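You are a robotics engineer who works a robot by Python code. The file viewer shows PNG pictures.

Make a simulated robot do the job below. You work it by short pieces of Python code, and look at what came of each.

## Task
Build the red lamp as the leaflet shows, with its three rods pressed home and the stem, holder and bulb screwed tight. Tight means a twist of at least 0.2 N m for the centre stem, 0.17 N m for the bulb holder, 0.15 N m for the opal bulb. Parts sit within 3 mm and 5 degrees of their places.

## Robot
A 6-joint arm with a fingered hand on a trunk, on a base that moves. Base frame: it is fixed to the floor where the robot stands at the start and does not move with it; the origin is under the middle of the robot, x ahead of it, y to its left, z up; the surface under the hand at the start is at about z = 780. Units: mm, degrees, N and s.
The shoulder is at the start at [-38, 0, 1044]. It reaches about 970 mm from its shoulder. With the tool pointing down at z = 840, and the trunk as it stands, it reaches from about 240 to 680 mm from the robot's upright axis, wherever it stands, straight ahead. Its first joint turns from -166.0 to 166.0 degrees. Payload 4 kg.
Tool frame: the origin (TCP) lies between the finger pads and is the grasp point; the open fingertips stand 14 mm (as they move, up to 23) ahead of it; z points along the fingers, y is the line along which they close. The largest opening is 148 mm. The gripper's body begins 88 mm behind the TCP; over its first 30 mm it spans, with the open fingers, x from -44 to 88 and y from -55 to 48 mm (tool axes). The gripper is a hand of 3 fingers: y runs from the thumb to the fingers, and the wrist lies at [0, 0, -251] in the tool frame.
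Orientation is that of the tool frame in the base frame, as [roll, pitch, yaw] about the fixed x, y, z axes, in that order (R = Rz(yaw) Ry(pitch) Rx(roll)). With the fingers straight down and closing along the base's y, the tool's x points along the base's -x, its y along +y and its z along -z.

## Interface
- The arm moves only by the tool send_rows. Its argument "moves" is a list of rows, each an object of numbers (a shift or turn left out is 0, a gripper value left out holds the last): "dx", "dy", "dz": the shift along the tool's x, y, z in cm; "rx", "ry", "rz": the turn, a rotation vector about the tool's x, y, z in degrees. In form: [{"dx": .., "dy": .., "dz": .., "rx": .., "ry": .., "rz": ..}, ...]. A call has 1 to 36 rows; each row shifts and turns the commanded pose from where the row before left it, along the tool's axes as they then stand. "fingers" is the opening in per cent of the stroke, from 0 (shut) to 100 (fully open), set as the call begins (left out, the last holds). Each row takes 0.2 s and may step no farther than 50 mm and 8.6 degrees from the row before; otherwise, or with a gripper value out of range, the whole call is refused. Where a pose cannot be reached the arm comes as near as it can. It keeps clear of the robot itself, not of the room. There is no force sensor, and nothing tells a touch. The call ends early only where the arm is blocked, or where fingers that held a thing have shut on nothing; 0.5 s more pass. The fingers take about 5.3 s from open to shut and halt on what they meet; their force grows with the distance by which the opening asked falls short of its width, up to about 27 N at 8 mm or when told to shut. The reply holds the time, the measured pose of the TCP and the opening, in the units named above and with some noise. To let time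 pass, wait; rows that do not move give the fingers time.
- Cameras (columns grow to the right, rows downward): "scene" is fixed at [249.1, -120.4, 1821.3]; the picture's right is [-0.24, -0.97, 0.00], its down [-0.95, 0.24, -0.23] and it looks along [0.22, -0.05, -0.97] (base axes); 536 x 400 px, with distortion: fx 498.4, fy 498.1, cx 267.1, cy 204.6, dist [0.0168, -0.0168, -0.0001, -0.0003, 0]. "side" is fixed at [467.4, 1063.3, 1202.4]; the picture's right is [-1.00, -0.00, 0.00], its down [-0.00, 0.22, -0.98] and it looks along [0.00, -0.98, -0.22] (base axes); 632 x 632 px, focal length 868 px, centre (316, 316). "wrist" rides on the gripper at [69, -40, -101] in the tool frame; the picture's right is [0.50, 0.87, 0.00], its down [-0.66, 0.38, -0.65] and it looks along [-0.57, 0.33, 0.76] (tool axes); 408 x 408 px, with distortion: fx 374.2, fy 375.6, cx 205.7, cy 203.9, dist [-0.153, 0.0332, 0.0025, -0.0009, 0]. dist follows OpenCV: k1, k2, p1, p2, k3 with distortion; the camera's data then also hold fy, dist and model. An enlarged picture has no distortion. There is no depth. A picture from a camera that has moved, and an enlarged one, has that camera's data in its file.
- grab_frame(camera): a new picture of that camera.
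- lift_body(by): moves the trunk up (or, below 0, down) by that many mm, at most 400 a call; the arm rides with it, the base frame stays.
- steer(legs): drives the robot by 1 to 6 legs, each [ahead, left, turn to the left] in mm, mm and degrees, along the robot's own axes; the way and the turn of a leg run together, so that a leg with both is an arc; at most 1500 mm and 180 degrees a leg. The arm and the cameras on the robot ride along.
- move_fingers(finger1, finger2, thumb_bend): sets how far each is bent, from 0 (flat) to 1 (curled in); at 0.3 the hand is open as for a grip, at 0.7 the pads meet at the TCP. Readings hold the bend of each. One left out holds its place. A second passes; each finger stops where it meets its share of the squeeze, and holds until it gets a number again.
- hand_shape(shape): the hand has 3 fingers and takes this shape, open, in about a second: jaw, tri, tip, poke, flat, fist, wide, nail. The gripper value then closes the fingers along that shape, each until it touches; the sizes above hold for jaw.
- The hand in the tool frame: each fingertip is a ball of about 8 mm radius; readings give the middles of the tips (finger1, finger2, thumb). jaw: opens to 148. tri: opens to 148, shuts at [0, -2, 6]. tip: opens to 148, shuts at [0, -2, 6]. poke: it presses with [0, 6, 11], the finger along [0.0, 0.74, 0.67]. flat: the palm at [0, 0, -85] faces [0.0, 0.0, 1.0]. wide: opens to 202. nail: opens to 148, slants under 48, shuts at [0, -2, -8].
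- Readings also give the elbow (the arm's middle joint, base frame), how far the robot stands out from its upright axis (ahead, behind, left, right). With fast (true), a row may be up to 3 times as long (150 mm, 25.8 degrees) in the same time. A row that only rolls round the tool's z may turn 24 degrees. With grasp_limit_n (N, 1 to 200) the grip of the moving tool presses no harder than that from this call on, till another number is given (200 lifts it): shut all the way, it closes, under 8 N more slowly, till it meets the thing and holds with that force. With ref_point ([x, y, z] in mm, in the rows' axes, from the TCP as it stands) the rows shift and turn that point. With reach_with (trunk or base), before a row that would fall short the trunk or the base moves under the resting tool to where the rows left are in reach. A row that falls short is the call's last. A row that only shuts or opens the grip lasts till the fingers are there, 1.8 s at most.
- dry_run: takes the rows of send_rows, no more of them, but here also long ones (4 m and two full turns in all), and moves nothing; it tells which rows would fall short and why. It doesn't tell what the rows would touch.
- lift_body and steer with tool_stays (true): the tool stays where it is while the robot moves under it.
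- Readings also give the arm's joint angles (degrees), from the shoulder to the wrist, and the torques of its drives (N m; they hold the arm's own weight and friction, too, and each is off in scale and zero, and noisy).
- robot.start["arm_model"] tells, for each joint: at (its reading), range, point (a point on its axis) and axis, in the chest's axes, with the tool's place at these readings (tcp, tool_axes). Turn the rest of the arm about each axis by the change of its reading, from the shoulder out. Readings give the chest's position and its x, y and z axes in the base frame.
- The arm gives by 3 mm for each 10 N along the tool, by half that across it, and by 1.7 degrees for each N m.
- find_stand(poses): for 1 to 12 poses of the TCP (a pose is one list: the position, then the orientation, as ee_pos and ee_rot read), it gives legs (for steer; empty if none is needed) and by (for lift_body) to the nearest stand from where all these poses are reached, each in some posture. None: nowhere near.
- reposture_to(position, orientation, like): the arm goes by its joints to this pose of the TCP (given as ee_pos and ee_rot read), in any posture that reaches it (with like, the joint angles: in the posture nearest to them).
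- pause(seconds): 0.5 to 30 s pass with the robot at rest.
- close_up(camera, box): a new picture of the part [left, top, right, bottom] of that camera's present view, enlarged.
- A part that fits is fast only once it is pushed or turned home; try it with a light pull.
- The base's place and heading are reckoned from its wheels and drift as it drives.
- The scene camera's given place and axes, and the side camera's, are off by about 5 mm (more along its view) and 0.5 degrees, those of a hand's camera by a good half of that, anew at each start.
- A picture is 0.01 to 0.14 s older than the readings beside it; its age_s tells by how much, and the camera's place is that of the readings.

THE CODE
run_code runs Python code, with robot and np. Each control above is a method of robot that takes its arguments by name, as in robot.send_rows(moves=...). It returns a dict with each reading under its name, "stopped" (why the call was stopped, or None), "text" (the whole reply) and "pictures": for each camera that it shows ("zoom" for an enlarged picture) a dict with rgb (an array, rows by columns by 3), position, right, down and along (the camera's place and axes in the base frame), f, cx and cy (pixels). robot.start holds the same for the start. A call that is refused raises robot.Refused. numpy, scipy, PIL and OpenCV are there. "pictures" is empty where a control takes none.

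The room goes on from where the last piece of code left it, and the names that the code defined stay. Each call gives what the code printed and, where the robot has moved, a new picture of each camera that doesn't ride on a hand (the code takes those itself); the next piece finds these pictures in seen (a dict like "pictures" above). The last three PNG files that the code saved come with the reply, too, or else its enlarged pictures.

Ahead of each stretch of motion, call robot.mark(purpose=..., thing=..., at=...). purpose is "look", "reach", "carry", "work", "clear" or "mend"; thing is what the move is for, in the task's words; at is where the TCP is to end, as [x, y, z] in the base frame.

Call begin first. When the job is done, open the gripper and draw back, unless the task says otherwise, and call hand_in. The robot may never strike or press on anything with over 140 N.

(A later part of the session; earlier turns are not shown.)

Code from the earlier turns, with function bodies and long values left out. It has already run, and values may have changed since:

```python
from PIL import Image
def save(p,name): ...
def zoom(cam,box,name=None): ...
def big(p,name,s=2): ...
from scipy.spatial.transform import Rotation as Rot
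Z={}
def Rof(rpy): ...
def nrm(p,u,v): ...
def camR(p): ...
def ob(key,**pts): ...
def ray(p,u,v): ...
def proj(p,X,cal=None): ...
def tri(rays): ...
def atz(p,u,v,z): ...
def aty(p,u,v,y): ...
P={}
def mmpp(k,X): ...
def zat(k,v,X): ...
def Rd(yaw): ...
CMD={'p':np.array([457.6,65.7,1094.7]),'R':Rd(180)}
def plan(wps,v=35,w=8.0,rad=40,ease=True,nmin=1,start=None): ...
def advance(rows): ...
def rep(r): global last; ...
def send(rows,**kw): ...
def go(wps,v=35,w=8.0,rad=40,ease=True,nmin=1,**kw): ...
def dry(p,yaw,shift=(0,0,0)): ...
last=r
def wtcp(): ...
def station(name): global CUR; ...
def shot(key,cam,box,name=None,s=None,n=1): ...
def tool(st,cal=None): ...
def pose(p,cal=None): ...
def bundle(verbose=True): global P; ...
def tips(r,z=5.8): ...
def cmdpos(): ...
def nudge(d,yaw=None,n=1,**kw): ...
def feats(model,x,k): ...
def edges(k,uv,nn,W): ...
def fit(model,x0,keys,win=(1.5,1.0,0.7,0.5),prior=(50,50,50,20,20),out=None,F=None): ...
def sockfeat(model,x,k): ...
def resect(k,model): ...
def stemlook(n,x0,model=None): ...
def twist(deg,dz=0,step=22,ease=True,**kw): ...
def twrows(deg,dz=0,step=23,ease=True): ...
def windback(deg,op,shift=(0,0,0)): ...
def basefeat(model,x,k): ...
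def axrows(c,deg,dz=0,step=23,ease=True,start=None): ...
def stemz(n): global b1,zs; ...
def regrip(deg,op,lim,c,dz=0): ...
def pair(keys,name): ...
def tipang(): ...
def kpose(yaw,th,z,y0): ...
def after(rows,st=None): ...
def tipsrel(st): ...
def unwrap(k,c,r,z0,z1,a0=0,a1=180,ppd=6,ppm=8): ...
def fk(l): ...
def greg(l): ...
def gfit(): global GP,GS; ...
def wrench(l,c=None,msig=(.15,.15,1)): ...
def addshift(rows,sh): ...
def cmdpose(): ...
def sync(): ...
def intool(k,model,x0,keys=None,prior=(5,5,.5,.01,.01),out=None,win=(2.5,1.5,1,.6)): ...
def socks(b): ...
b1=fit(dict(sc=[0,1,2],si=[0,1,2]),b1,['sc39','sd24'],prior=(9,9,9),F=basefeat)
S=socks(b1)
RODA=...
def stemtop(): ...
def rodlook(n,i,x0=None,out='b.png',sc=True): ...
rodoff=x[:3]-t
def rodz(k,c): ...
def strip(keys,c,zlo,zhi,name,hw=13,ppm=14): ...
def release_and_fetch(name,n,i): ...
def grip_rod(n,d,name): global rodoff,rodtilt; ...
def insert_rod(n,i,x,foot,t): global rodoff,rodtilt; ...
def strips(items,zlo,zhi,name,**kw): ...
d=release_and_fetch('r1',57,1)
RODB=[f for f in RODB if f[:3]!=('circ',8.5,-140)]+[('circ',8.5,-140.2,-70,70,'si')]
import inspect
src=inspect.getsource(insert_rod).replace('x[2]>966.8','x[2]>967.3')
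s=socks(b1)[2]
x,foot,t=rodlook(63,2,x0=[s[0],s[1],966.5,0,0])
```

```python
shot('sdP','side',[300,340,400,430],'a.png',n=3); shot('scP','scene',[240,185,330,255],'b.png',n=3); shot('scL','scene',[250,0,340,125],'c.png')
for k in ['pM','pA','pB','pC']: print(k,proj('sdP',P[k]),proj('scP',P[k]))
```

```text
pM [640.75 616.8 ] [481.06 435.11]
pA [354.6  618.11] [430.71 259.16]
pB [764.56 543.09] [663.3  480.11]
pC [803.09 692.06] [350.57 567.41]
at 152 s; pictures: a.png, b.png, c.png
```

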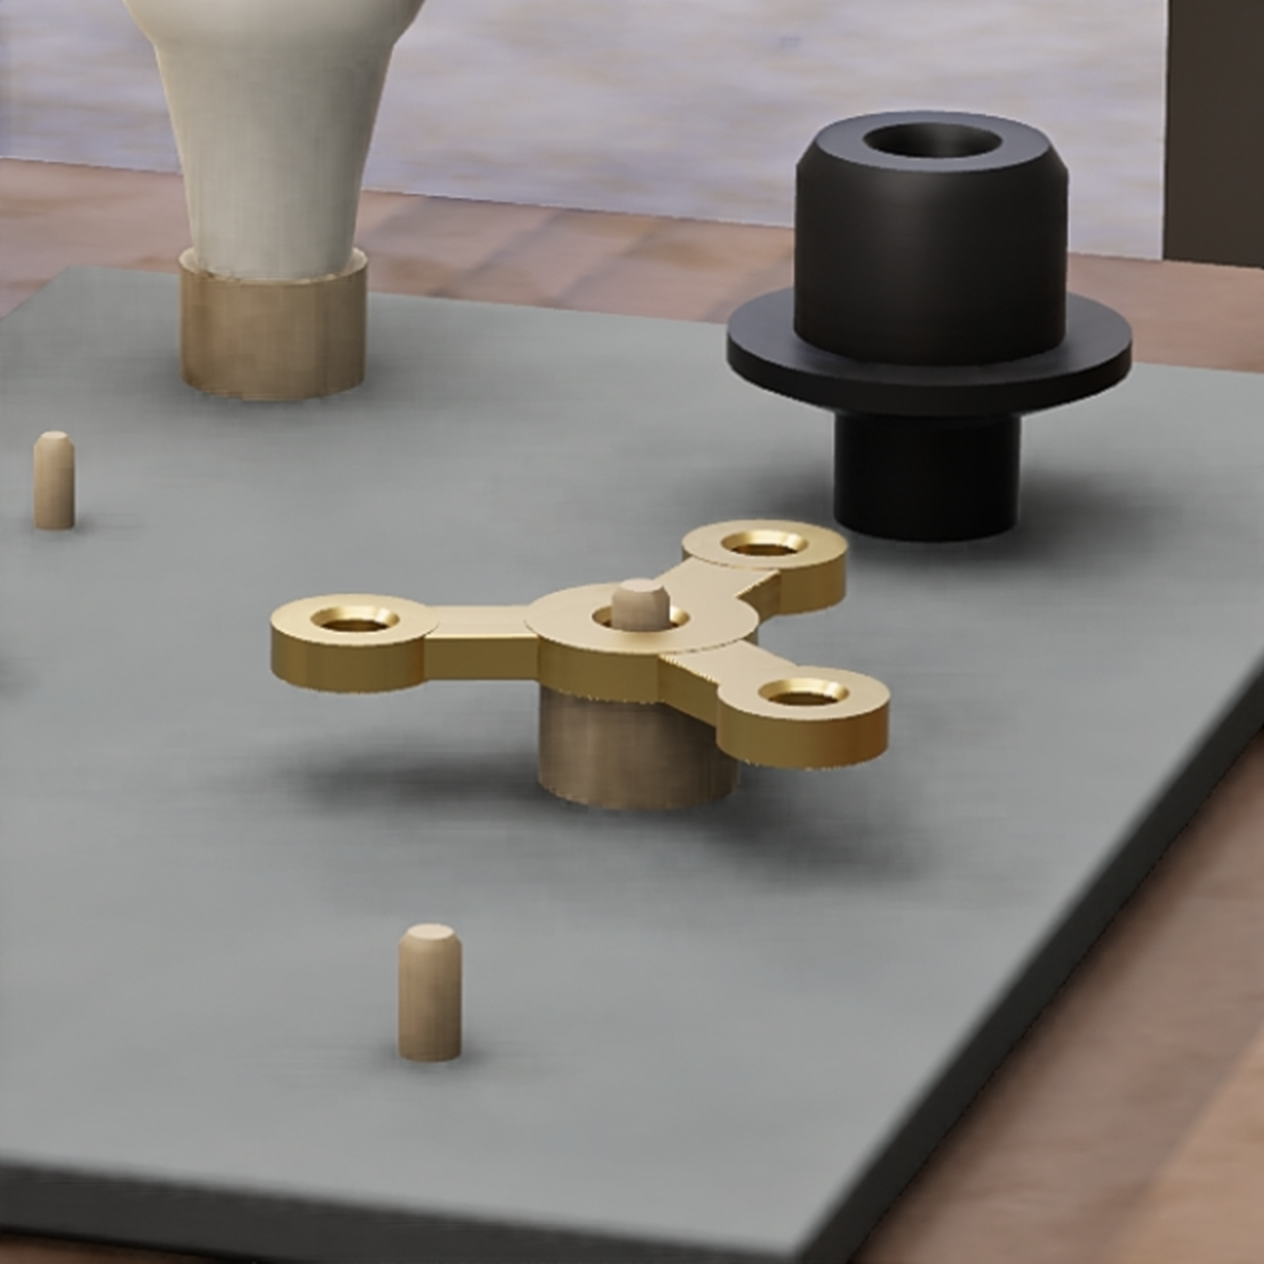

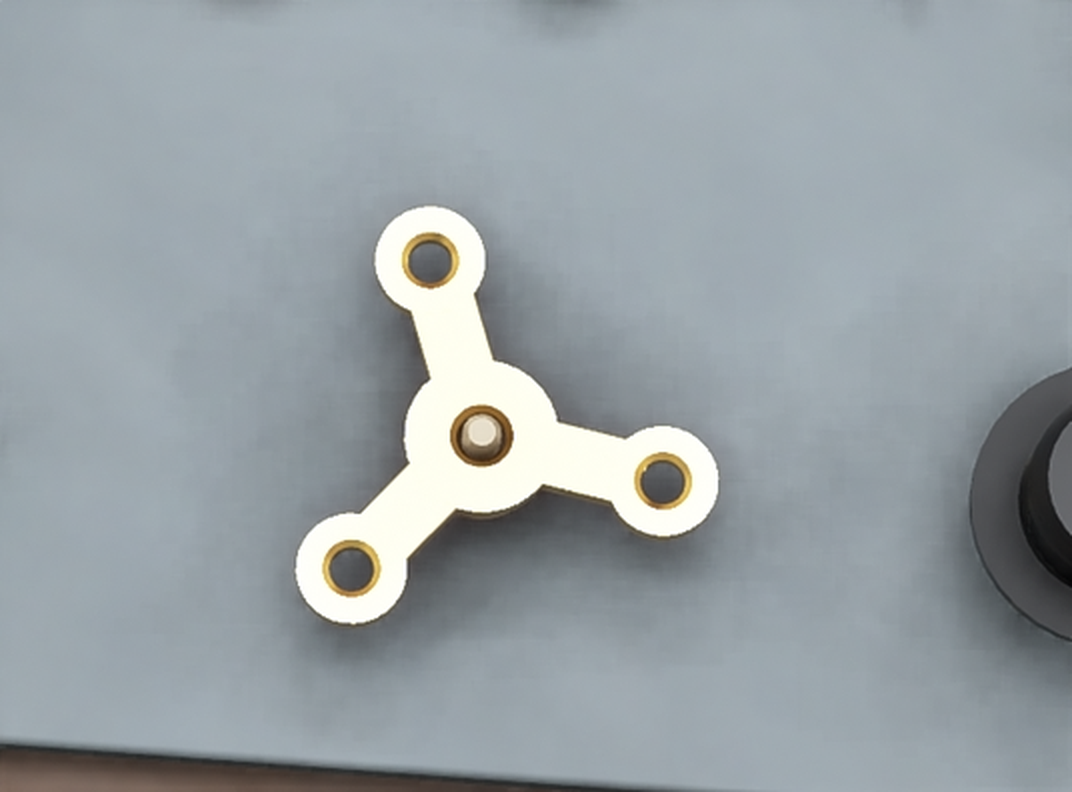

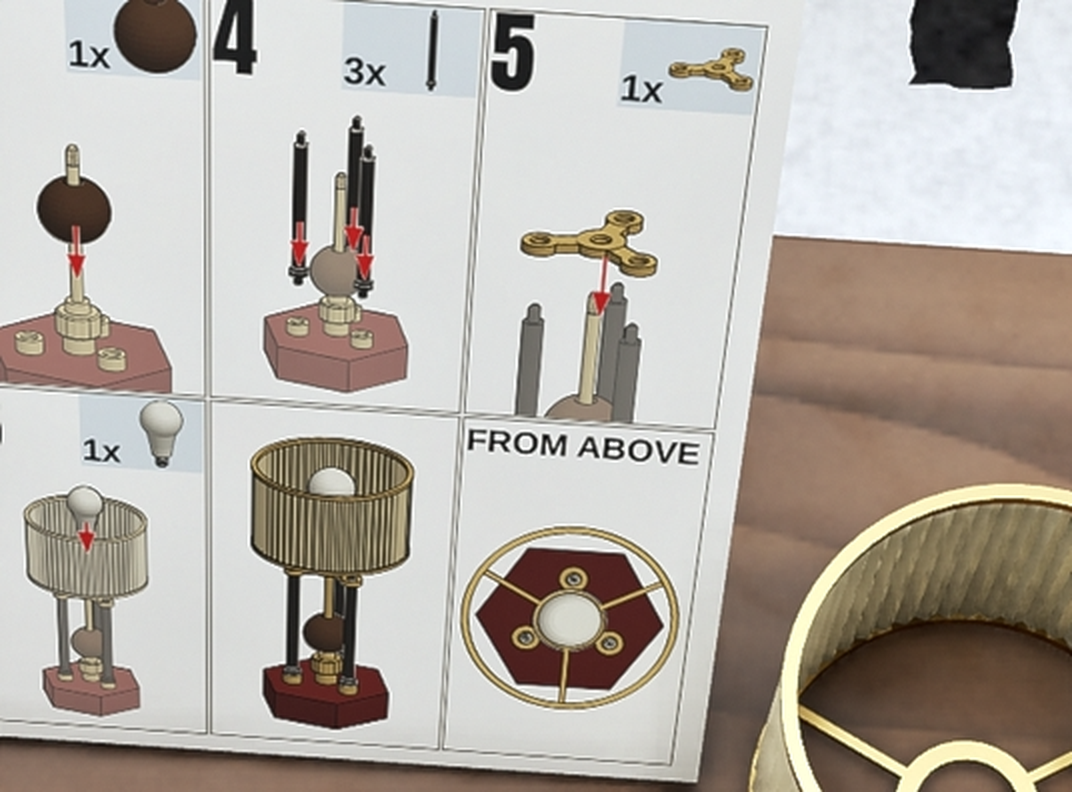

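```python
def platefeat(model,x,k):
    R=Rot.from_rotvec(np.radians([-x[4],x[3],0])).as_matrix()@Rot.from_euler('z',x[5],degrees=True).as_matrix()
    o,_=pose(Z[k]); A=[];B=[]; cam=Z[k]['cam'][:2]
    def circ(c,r,ts,side=False):
        for t in np.radians(ts):
            n=np.array([np.cos(t),np.sin(t),0]); p=x[:3]+R@(c+r*n); q=x[:3]+R@(c+r*np.array([np.cos(t+.01),np.sin(t+.01),0]))
            A.append(p);B.append(q)
            if side and cam!='sc' and (R@n)@(o-p)/np.linalg.norm(o-p)>0.25: A.append(p-6*R[:,2]);B.append(q-6*R[:,2])
    for a in model:
        c=34*np.array([np.cos(np.radians(a)),np.sin(np.radians(a)),0])
        circ(c,10.25,a+np.arange(-130,131,13),True); circ(c,5.2,np.arange(0,360,20))
    circ(np.zeros(3),14,np.r_[[a+d for a in(60,180,300) for d in range(-28,29,8)]])
    return np.array(A),np.array(B)
pl=fit([0,120,240],[*P['pM'],0,0,1.7],['sdP','scP'],win=(1,.7,.5),prior=(50,50,50,.1,.1,20),F=platefeat)
robot.mark(purpose='clear',thing='rod',at=[float(CMD['p'][0]),float(CMD['p'][1]),1010])
nudge([0,0,-2.2],n=3,fingers=22)
if last['opening']>24:
    sync()
    robot.mark(purpose='reach',thing='spider plate',at=[float(pl[0]),float(pl[1]),813.5])
    go([([CMD['p'][0],CMD['p'][1],1018],None),([pl[0]+30,pl[1]+60,1000],pl[5]+205),([pl[0],pl[1],880],pl[5]+210),([pl[0],pl[1],838],None)],v=34,rad=28)
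    station('s64'); shot('w64','wrist',[0,0,408,408],'a.png'); shot('sd64','side',[290,320,400,430],'c.png')
    shot('sdT64','side',[175,290,280,395],n=3); shot('sdB64','side',[175,365,280,470]); shot('scT64','scene',[80,120,187,207],n=3)
    off=intool('w64',[0,120,240],pl,prior=(5,5,.5,.01,.01,5),out='b.png') if False else None
    print(fit([0,120,240],pl,['w64'],win=(2.5,1.5,1,.6),prior=(50,50,50,.1,.1,20),F=platefeat,out='b.png')-pl)
```

```text
fit [ 424.75 -189.92  810.33    0.02    0.02    1.98] [('sdP', 166, 0.06), ('scP', 141, 0.13)]
t 153.1 stop None pos [562.2  96.2 945.3] err [0.85 0.39 0.33] rot [-180.0, 0.1, 150.0] cmdyaw 150.0 open 32.1
   q [-12.3, 11.7, 0.0, 105.7, -2.9, 52.4, -45.9] tq [0.14, -14.43, 0.29, -6.7, -0.09, -0.1, 0.01] 
   tips [[20.9, 11.5, 6.2], [-21.0, 11.9, 6.6], [0.4, -23.9, 6.4]]
sync [ 0.09 -0.19  0.83]
t 157.1 stop None pos [ 423.1 -187.8  837.5] err [-1.65  2.12 -0.5 ] rot [179.9, 0.4, -148.1] cmdyaw -148.0 open 31.8
   q [31.7, 13.5, 0.0, 129.5, 12.0, 28.5, -163.4] tq [1.33, -13.09, 0.31, -4.54, 0.01, -0.09, 0.05] 
   tips [[20.9, 11.5, 6.2], [-21.0, 11.9, 6.6], [0.4, -23.9, 6.4]]
station s64 [ 422.92 -187.56  838.05] -cmd [-1.83  2.36  0.05] [ 179.87    0.32 -148.1 ]
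Traceback (most recent call last):
  File "code72", line 24, in <module>
    print(fit([0,120,240],pl,['w64'],win=(2.5,1.5,1,.6),prior=(50,50,50,.1,.1,20),F=platefeat,out='b.png')-pl)
          ~~~^^^^^^^^^^^^^^^^^^^^^^^^^^^^^^^^^^^^^^^^^^^^^^^^^^^^^^^^^^^^^^^^^^^^^^^^^^^^^^^^^^^^^^^^^^^^^
  File "code21", line 49, in fit
    s=least_squares(res,x,loss='cauchy',f_scale=max(1,wmm*2)); x=s.x
  File "code21", line 48, in res
    def res(x): return np.concatenate([(((proj(k,F(model,x,k)[0])-e)*nn).sum(1)*m/.15)[ok] for k,e,nn,ok,m in D]+[(x-x0)/np.array(prior)]*10)
                                          ~~~~~~~~~~~~~~~~~~~~~~~^~
ValueError: operands could not be broadcast together with shapes (156,2) (153,2)
at 157 s; pictures: scene, side, a.png, c.png
```

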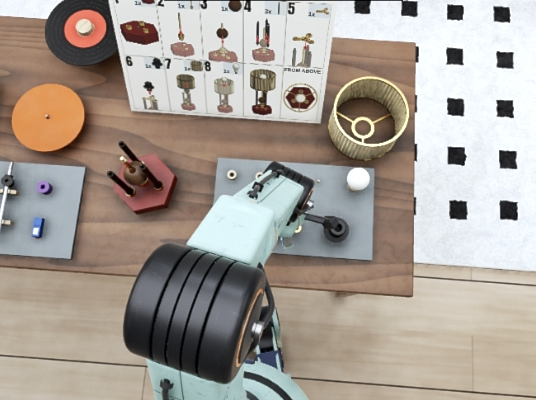

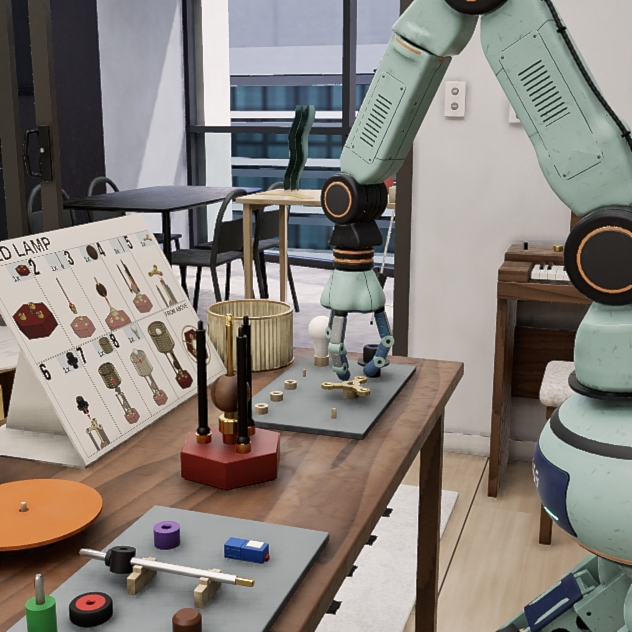

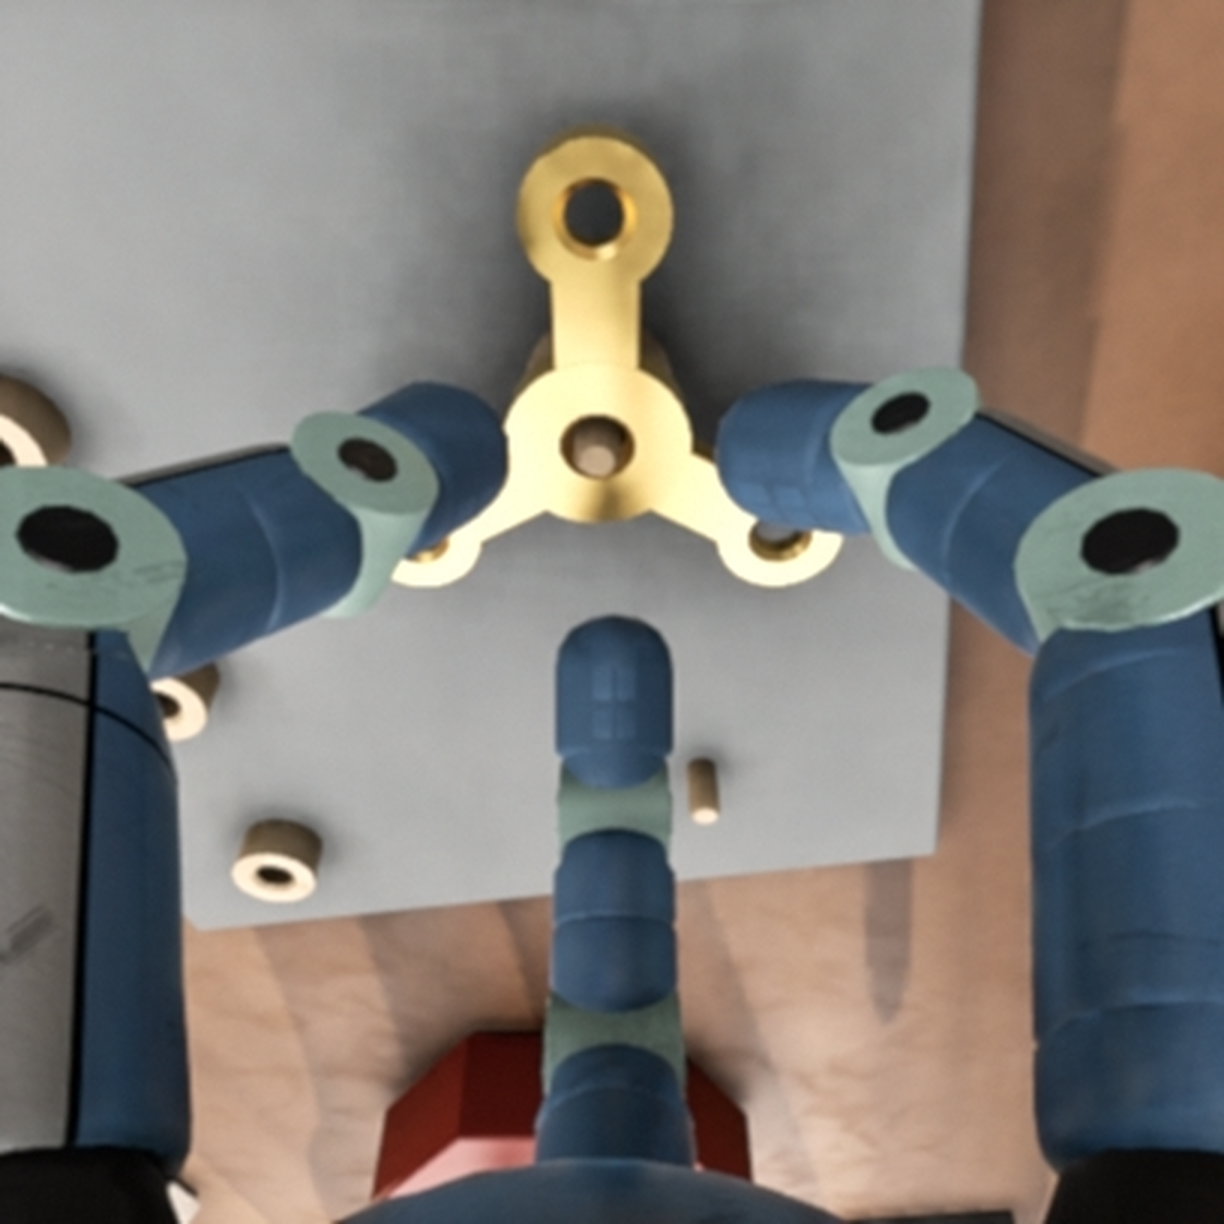

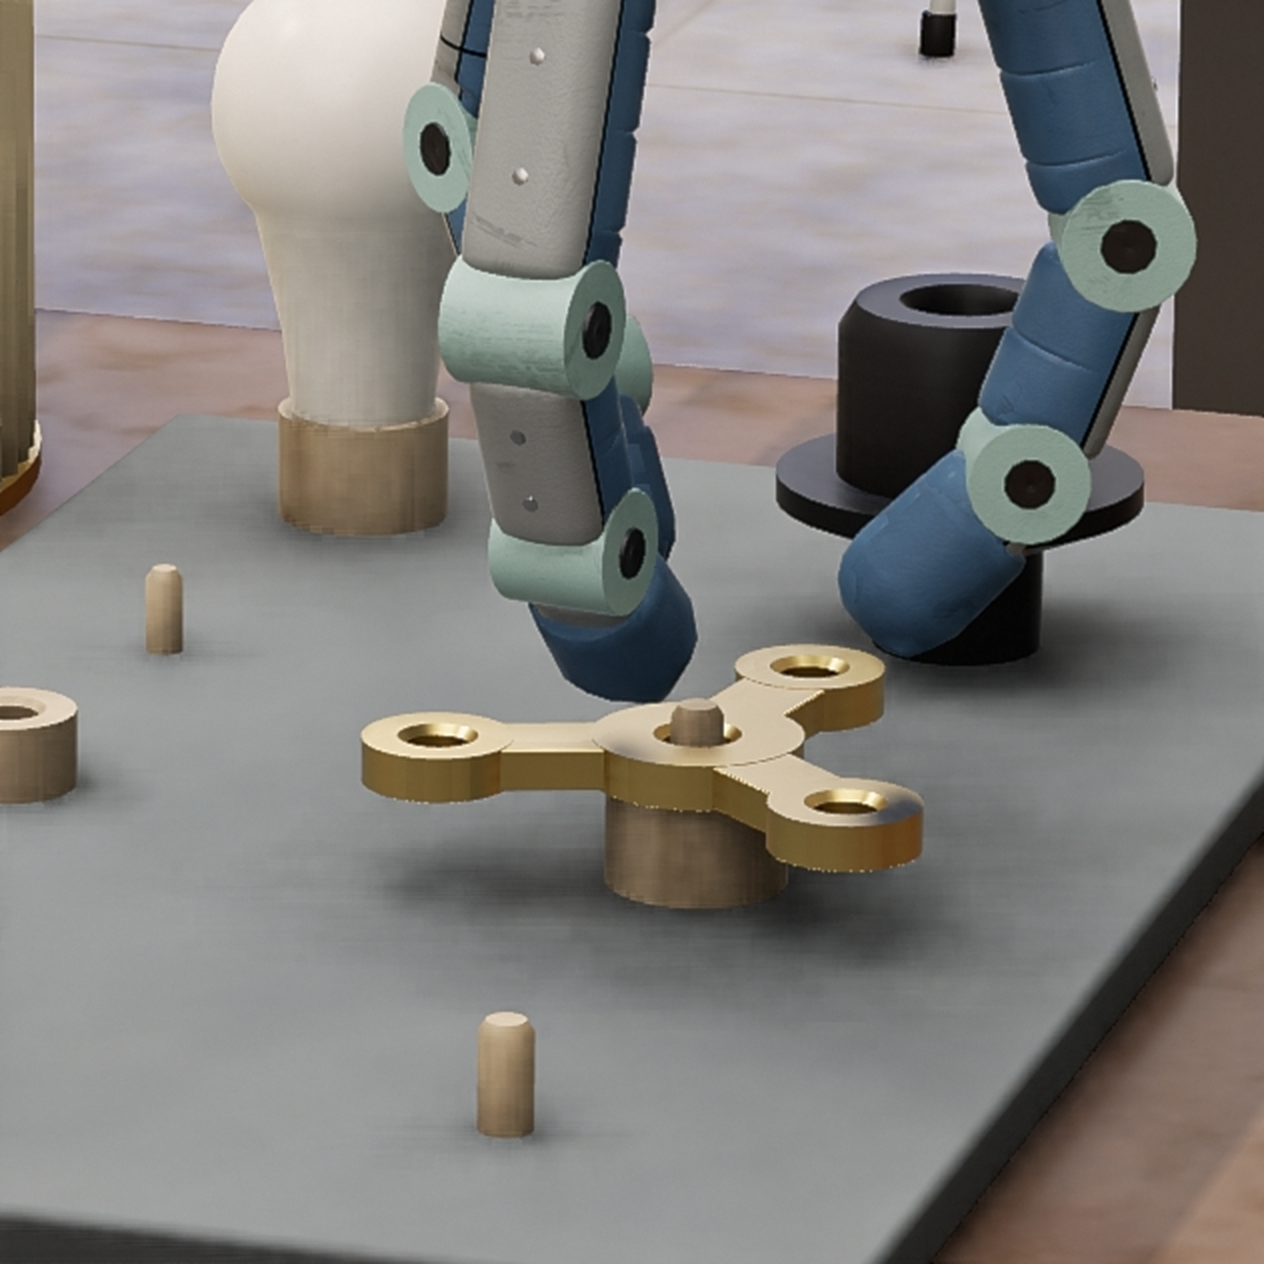

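```python
VIS={}
def platefeat(model,x,k):
    R=Rot.from_rotvec(np.radians([-x[4],x[3],0])).as_matrix()@Rot.from_euler('z',x[5],degrees=True).as_matrix()
    key=(k,tuple(model))
    if key not in VIS:
        o,_=pose(Z[k]); A=[];B=[]; cam=Z[k]['cam'][:2]; ol=R.T@(o-x[:3])
        def circ(c,r,ts,side=False):
            for t in np.radians(ts):
                n=np.array([np.cos(t),np.sin(t),0]); p=c+r*n; q=c+r*np.array([np.cos(t+.01),np.sin(t+.01),0]); f=n@(ol-p)/np.linalg.norm(ol-p)
                if not(side and cam=='wr' and 0<f<0.5): A.append(p);B.append(q)
                if side and cam!='sc' and f>0.1: A.append(p-[0,0,6]);B.append(q-[0,0,6])
        for a in model:
            c=34*np.array([np.cos(np.radians(a)),np.sin(np.radians(a)),0])
            circ(c,10.25,a+np.arange(-130,131,13),True); circ(c,5.2,np.arange(0,360,20))
        circ(np.zeros(3),14,np.r_[[a+d for a in(60,180,300) for d in range(-28,29,8)]]); circ(np.zeros(3),5.8,np.arange(0,360,20))
        VIS[key]=np.array(A),np.array(B)
    A,B=VIS[key]; return x[:3]+A@R.T,x[:3]+B@R.T
d=fit([0,120,240],pl,['w64'],win=(2.5,1.5,1,.6),prior=(50,50,50,.1,.1,20),F=platefeat,out='b.png')-pl; print(d)
print(tool('s64'))
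print(RODA,RODB)
TOPS=[]
for i in range(3):
    xx=fit(RODB,[*S[i][:2],966.9,0,0],['sdT64','sdB64','scT64'],win=(1.5,1,.6,.5),out='c.png'); TOPS.append(xx[:3]); print(xx[:3]-S[i])
print(stemtop())
Image.fromarray(Z['sdT64']['rgb'].astype(np.uint8)).resize((1264,1264),Image.LANCZOS).save('a.png')
```

```text
fit [ 424.89 -189.04  810.68    0.02    0.02    2.07] [('w64', 123, 0.16)]
[ 0.14  0.88  0.34 -0.   -0.    0.08]
(array([ 422.92, -187.56,  838.05]), array([[-0.85, -0.53,  0.  ],
       [-0.53,  0.85,  0.  ],
       [-0.01,  0.  , -1.  ]]))
[('cyl', 5.72, -125, -45, 'si'), ('cyl', 5.72, -125, -70, 'sc'), ('cyl', 5.72, -75, -52, 'wr'), ('cyl', 3.25, -10, -3.5, 'si'), ('circ', 1.9, 0, 0, 350, 'wr'), ('circ', 1.9, 0, 100, 260, 'si'), ('cyl', 8.5, -139.5, -136.5, 'si'), ('circ', 5.72, -11, -60, 60, 'wr'), ('circ', 8.5, -140, -70, 70, 'si')] [('cyl', 5.72, -125, -45, 'si'), ('cyl', 5.72, -125, -70, 'sc'), ('cyl', 3.25, -10, -3.5, 'si'), ('circ', 1.9, 0, 0, 350, 'wr'), ('circ', 1.9, 0, 100, 260, 'si'), ('cyl', 8.5, -139.5, -136.5, 'si'), ('circ', 5.72, -11, -60, 60, 'wr'), ('cyl', 5.72, -125, -52, 'wr'), ('circ', 8.5, -140.2, -70, 70, 'si')]
fit [611.87  64.32 966.76   0.06  -0.4 ] [('sdT64', 61, 0.1), ('sdB64', 67, 0.09), ('scT64', 23, 0.21)]
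[  0.11  -0.64 139.96]
fit [560.43  36.44 966.49  -0.05   0.38] [('sdT64', 54, 0.15), ('sdB64', 32, 0.15), ('scT64', 27, 0.1)]
[ -0.1    0.52 139.69]
fit [561.22  94.04 966.76   0.12  -0.54] [('sdT64', 57, 0.09), ('sdB64', 69, 0.07), ('scT64', 28, 0.19)]
[  0.24  -0.76 139.96]
[577.75  65.23 975.1 ]
at 157 s; pictures: b.png, c.png, a.png
```

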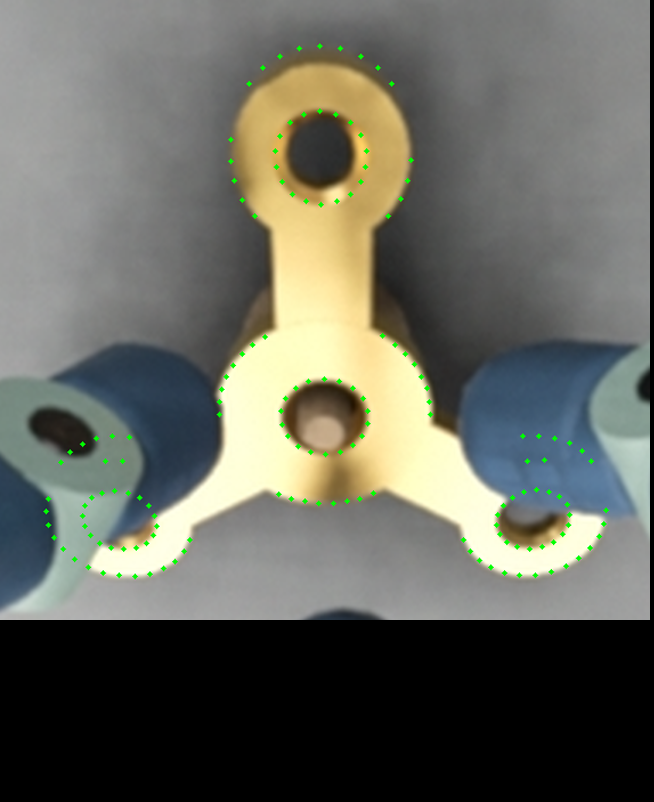

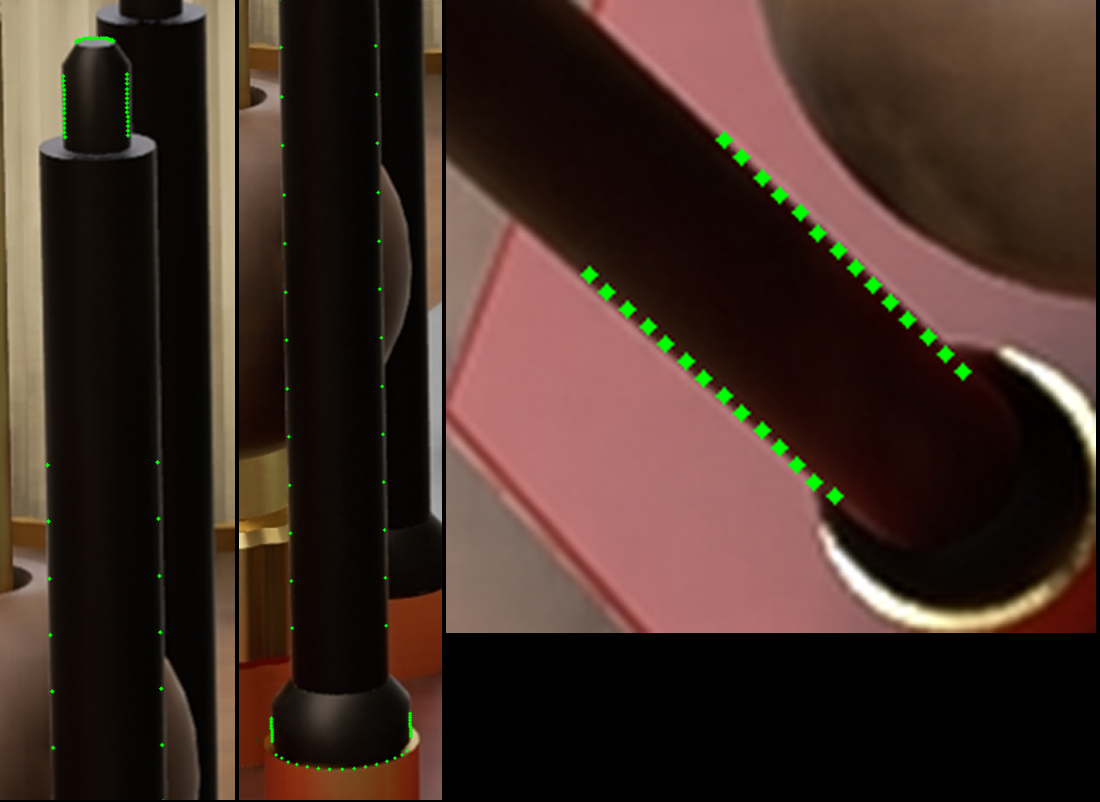

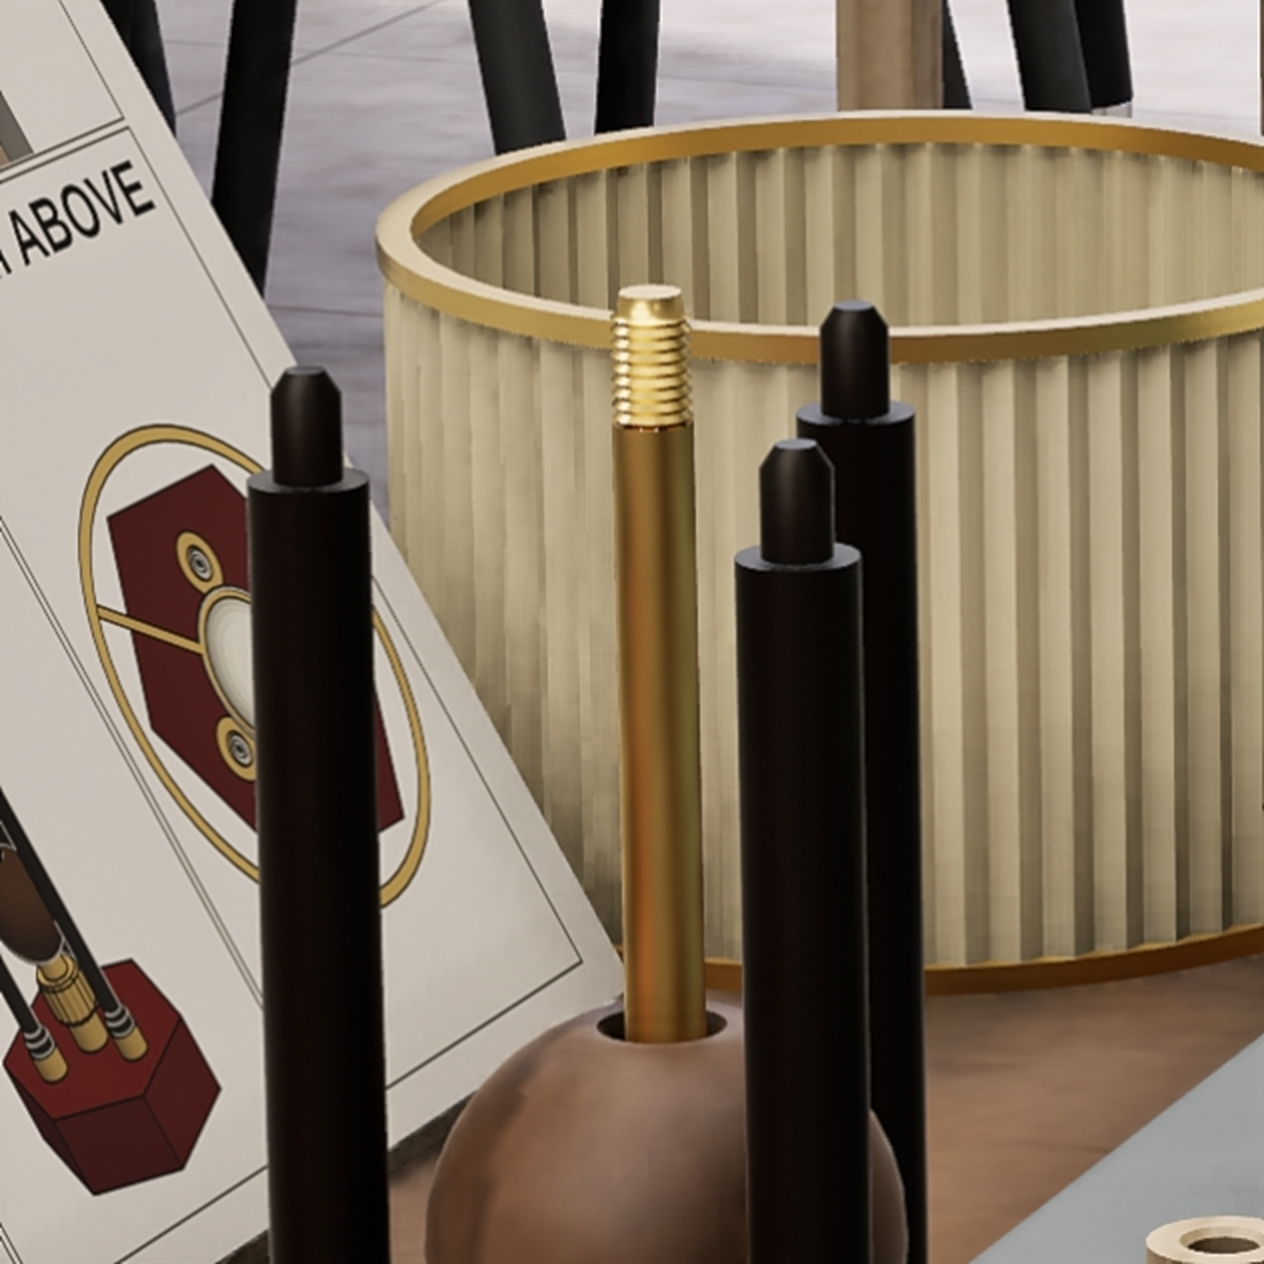

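```python
sync()
go([(CMD['p']+[1.6,-1.3,-10],None),(CMD['p']+[1.6,-1.3,-24.6],None)],v=9,rad=5,fingers=28)
station('s65'); shot('w65','wrist',[0,0,408,408],'a.png'); shot('sd65','side',[290,320,400,430],'c.png')
xx=fit([0,120,240],pl,['w65'],win=(2.5,1.5,1,.6),prior=(50,50,50,.1,.1,20),F=platefeat,out='b.png'); d=xx[:3]-tool('s65')[0]; print('plate top - tcp',d)
if np.hypot(*d[:2])<1.0 and abs(d[2]+2.8)<1:
    send([{'dx':0}],fingers=0,grasp_limit_n=12)
    station('s66'); shot('w66','wrist',[0,0,408,408],'a.png'); shot('sd66','side',[290,320,400,430],'c.png')
    xx=fit([0,120,240],pl,['w66'],win=(2.5,1.5,1,.6),prior=(50,50,50,5,5,20),F=platefeat,out='b.png'); d=xx[:3]-tool('s66')[0]; print('plate top - tcp',d)
```

```text
sync [-0.35  0.24  0.4 ]
t 158.6 stop None pos [ 425.  -190.6  813.6] err [-1.    0.37 -0.2 ] rot [179.9, 0.4, -148.1] cmdyaw -148.0 open 40.8
   q [31.5, 17.3, 0.0, 129.2, 13.5, 25.0, -164.9] tq [1.91, -13.08, -0.03, -4.25, -0.03, -0.15, -0.01] 
   tips [[24.8, 14.5, 6.1], [-24.3, 15.1, 5.6], [0.0, -28.6, 6.3]]
station s65 [ 425.38 -189.99  813.44] -cmd [-0.61  0.98 -0.36] [ 179.92    0.26 -148.12]
fit [ 424.65 -188.86  809.86    0.02    0.02    2.06] [('w65', 160, 0.11)]
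plate top - tcp [-0.73  1.13 -3.58]
at 159 s; pictures: scene, side, a.png, c.png, b.png
```

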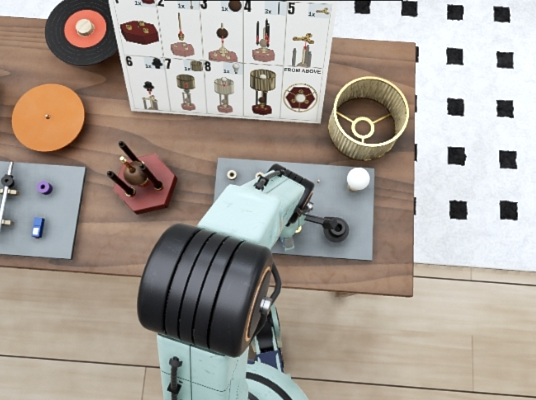

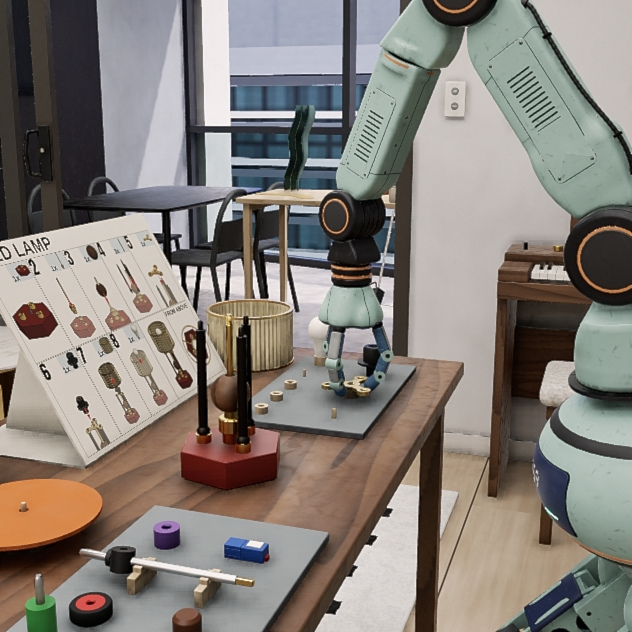

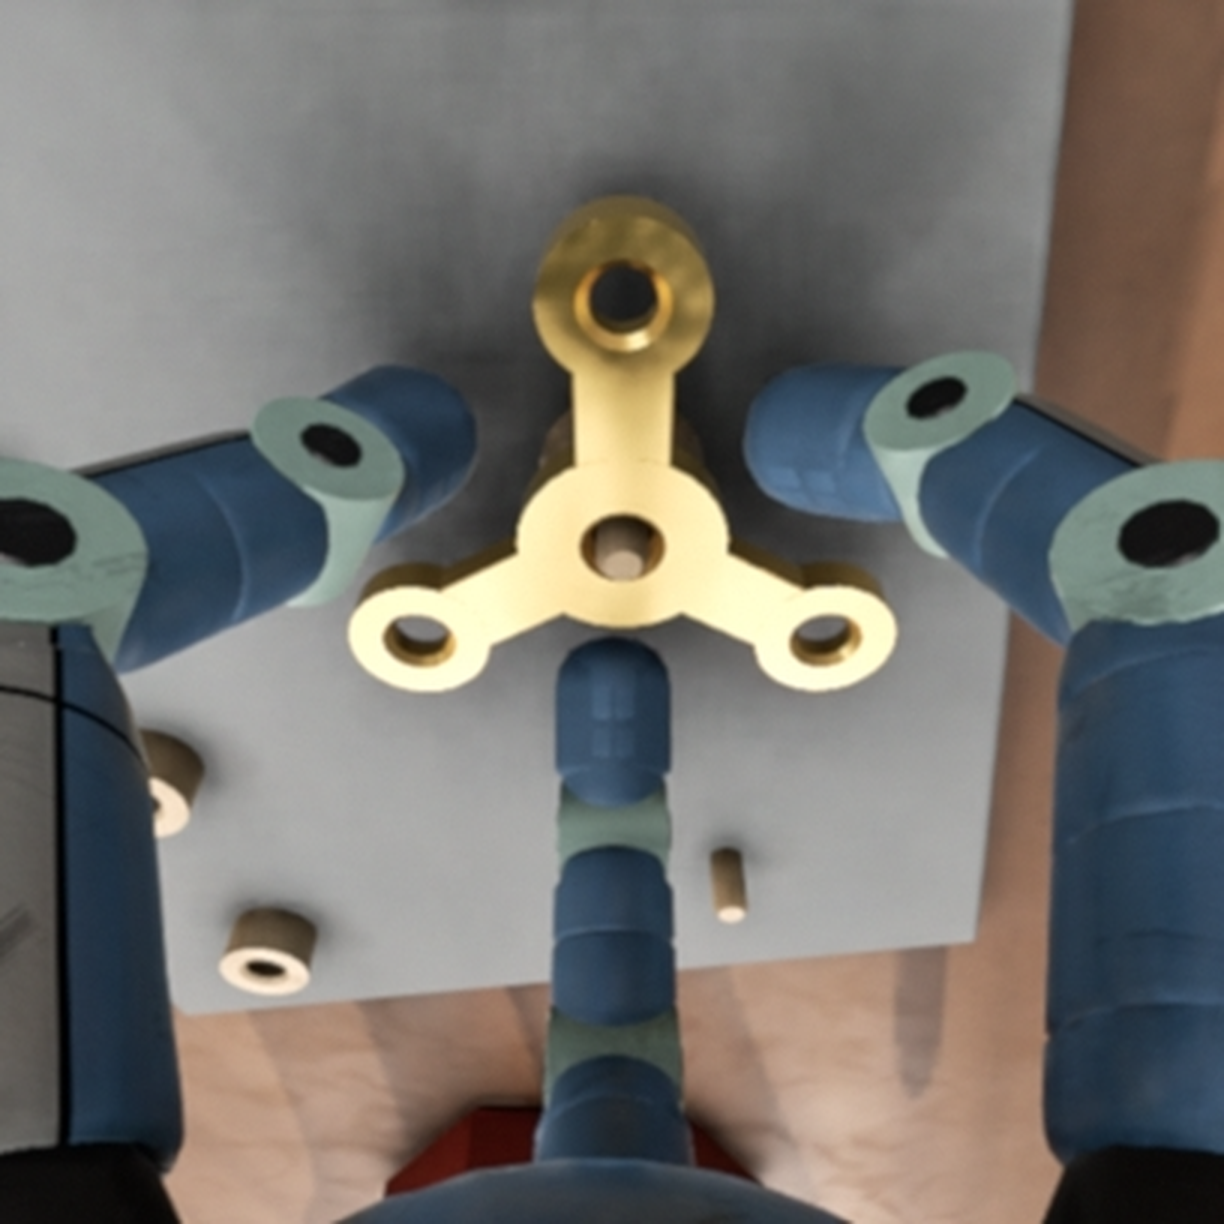

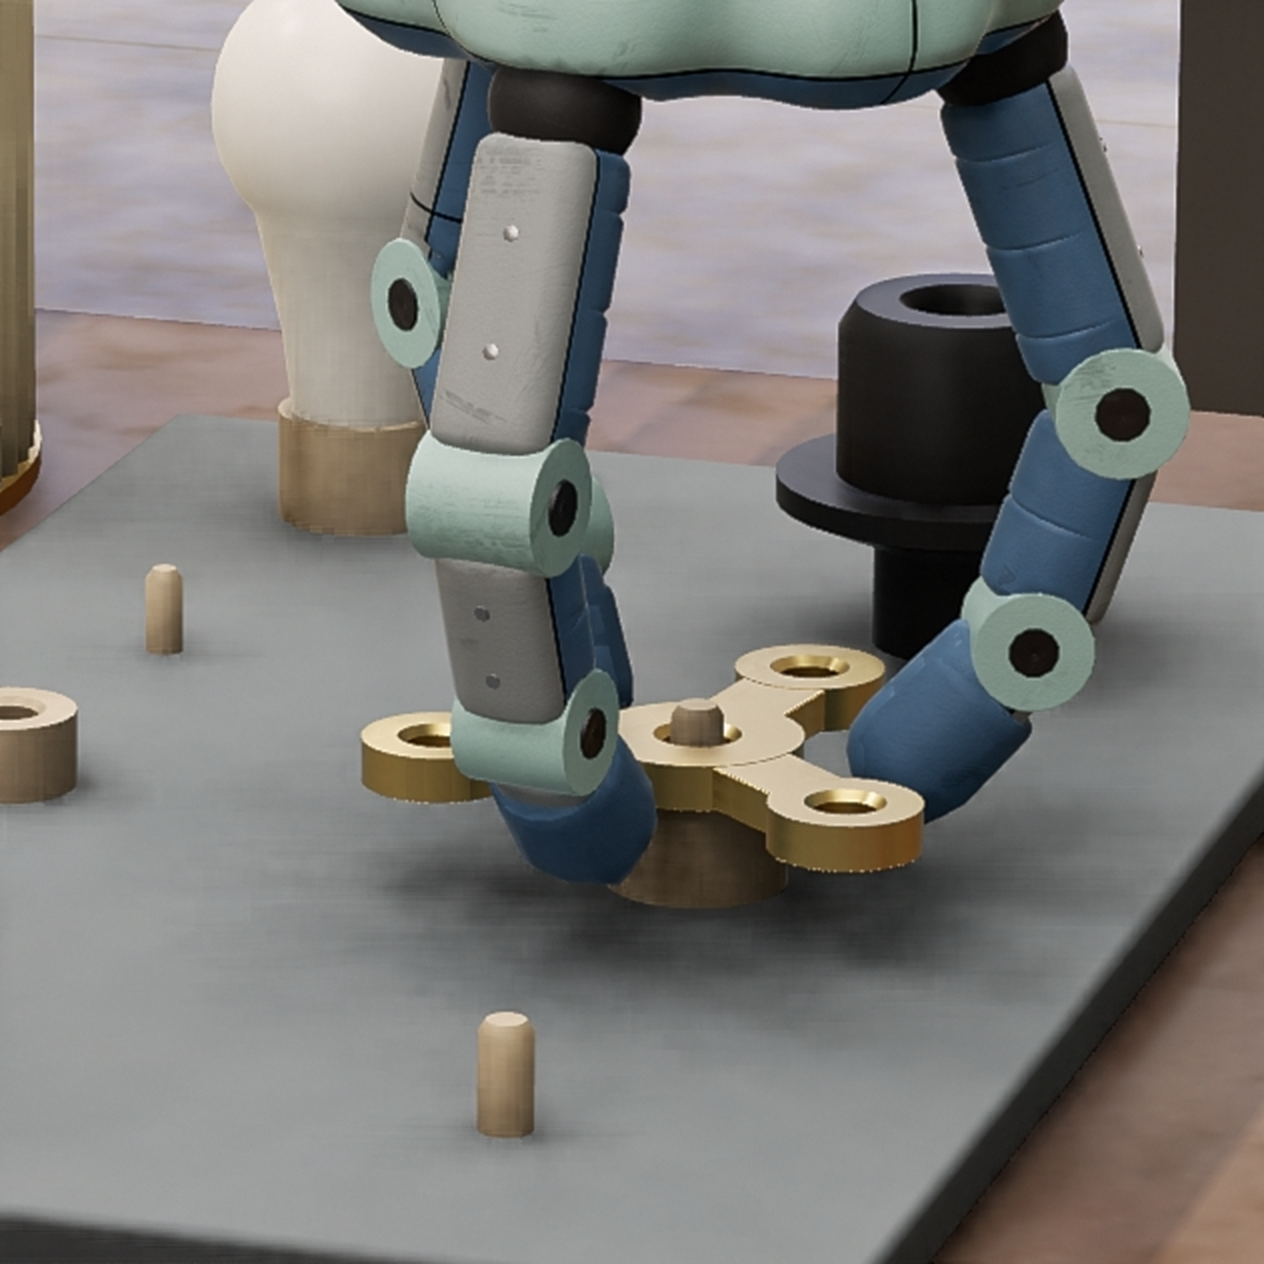

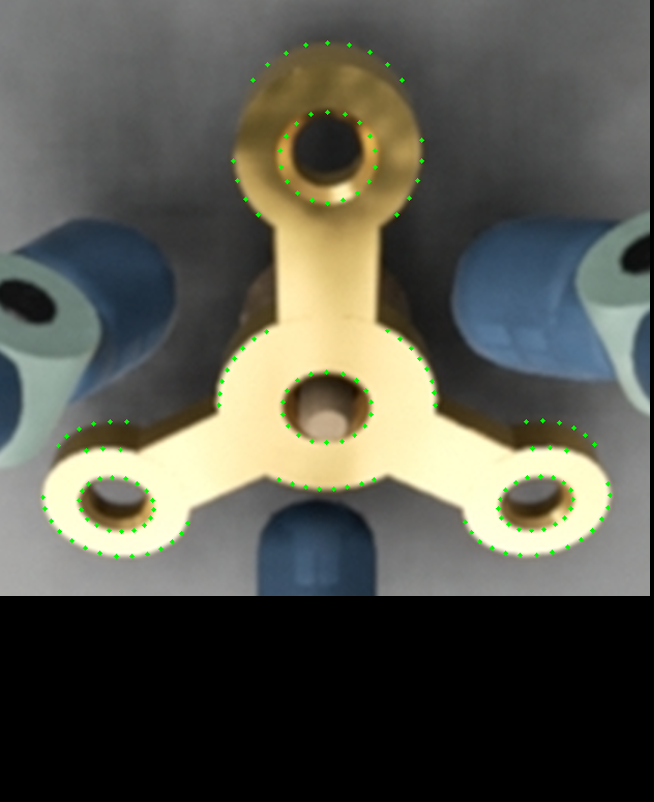

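```python
rows=plan([(CMD['p']+[-0.6,0.8,-0.9],None)],ease=False)
send(rows+[{'dx':0}]*3,fingers=0,grasp_limit_n=12)
station('s66'); shot('w66','wrist',[0,0,408,408],'a.png'); shot('sd66','side',[290,320,400,430],'c.png')
xx=fit([0,120,240],pl,['w66'],win=(2.5,1.5,1,.6),prior=(50,50,50,5,5,20),F=platefeat,out='b.png'); d=xx[:3]-tool('s66')[0]; print('plate top - tcp',d,tipang(),wrench(last)[0])
```

```text
t 159.8 stop None pos [ 424.1 -188.2  813.7] err [-1.3   1.97  0.8 ] rot [179.8, 0.3, -148.1] cmdyaw -148.0 open 22.4
   q [31.4, 17.4, 0.0, 129.5, 13.6, 24.8, -164.9] tq [1.05, -13.45, -0.42, -4.36, 0.06, -0.15, 0.01] 
   tips [[15.7, 9.8, 6.1], [-16.0, 8.7, 6.3], [0.4, -19.8, 5.8]]
station s66 [ 425.04 -189.04  813.19] -cmd [-0.35  1.13  0.29] [ 179.89    0.3  -148.12]
fit [ 425.83 -189.21  811.17    0.45   -0.05    2.17] [('w66', 145, 0.11)]
plate top - tcp [ 0.79 -0.17 -2.03] [1.97 1.46 1.16] [ 0.48  0.83 -0.93 -0.06 -0.06  0.04]
at 160 s; pictures: scene, side, a.png, c.png, b.png
```

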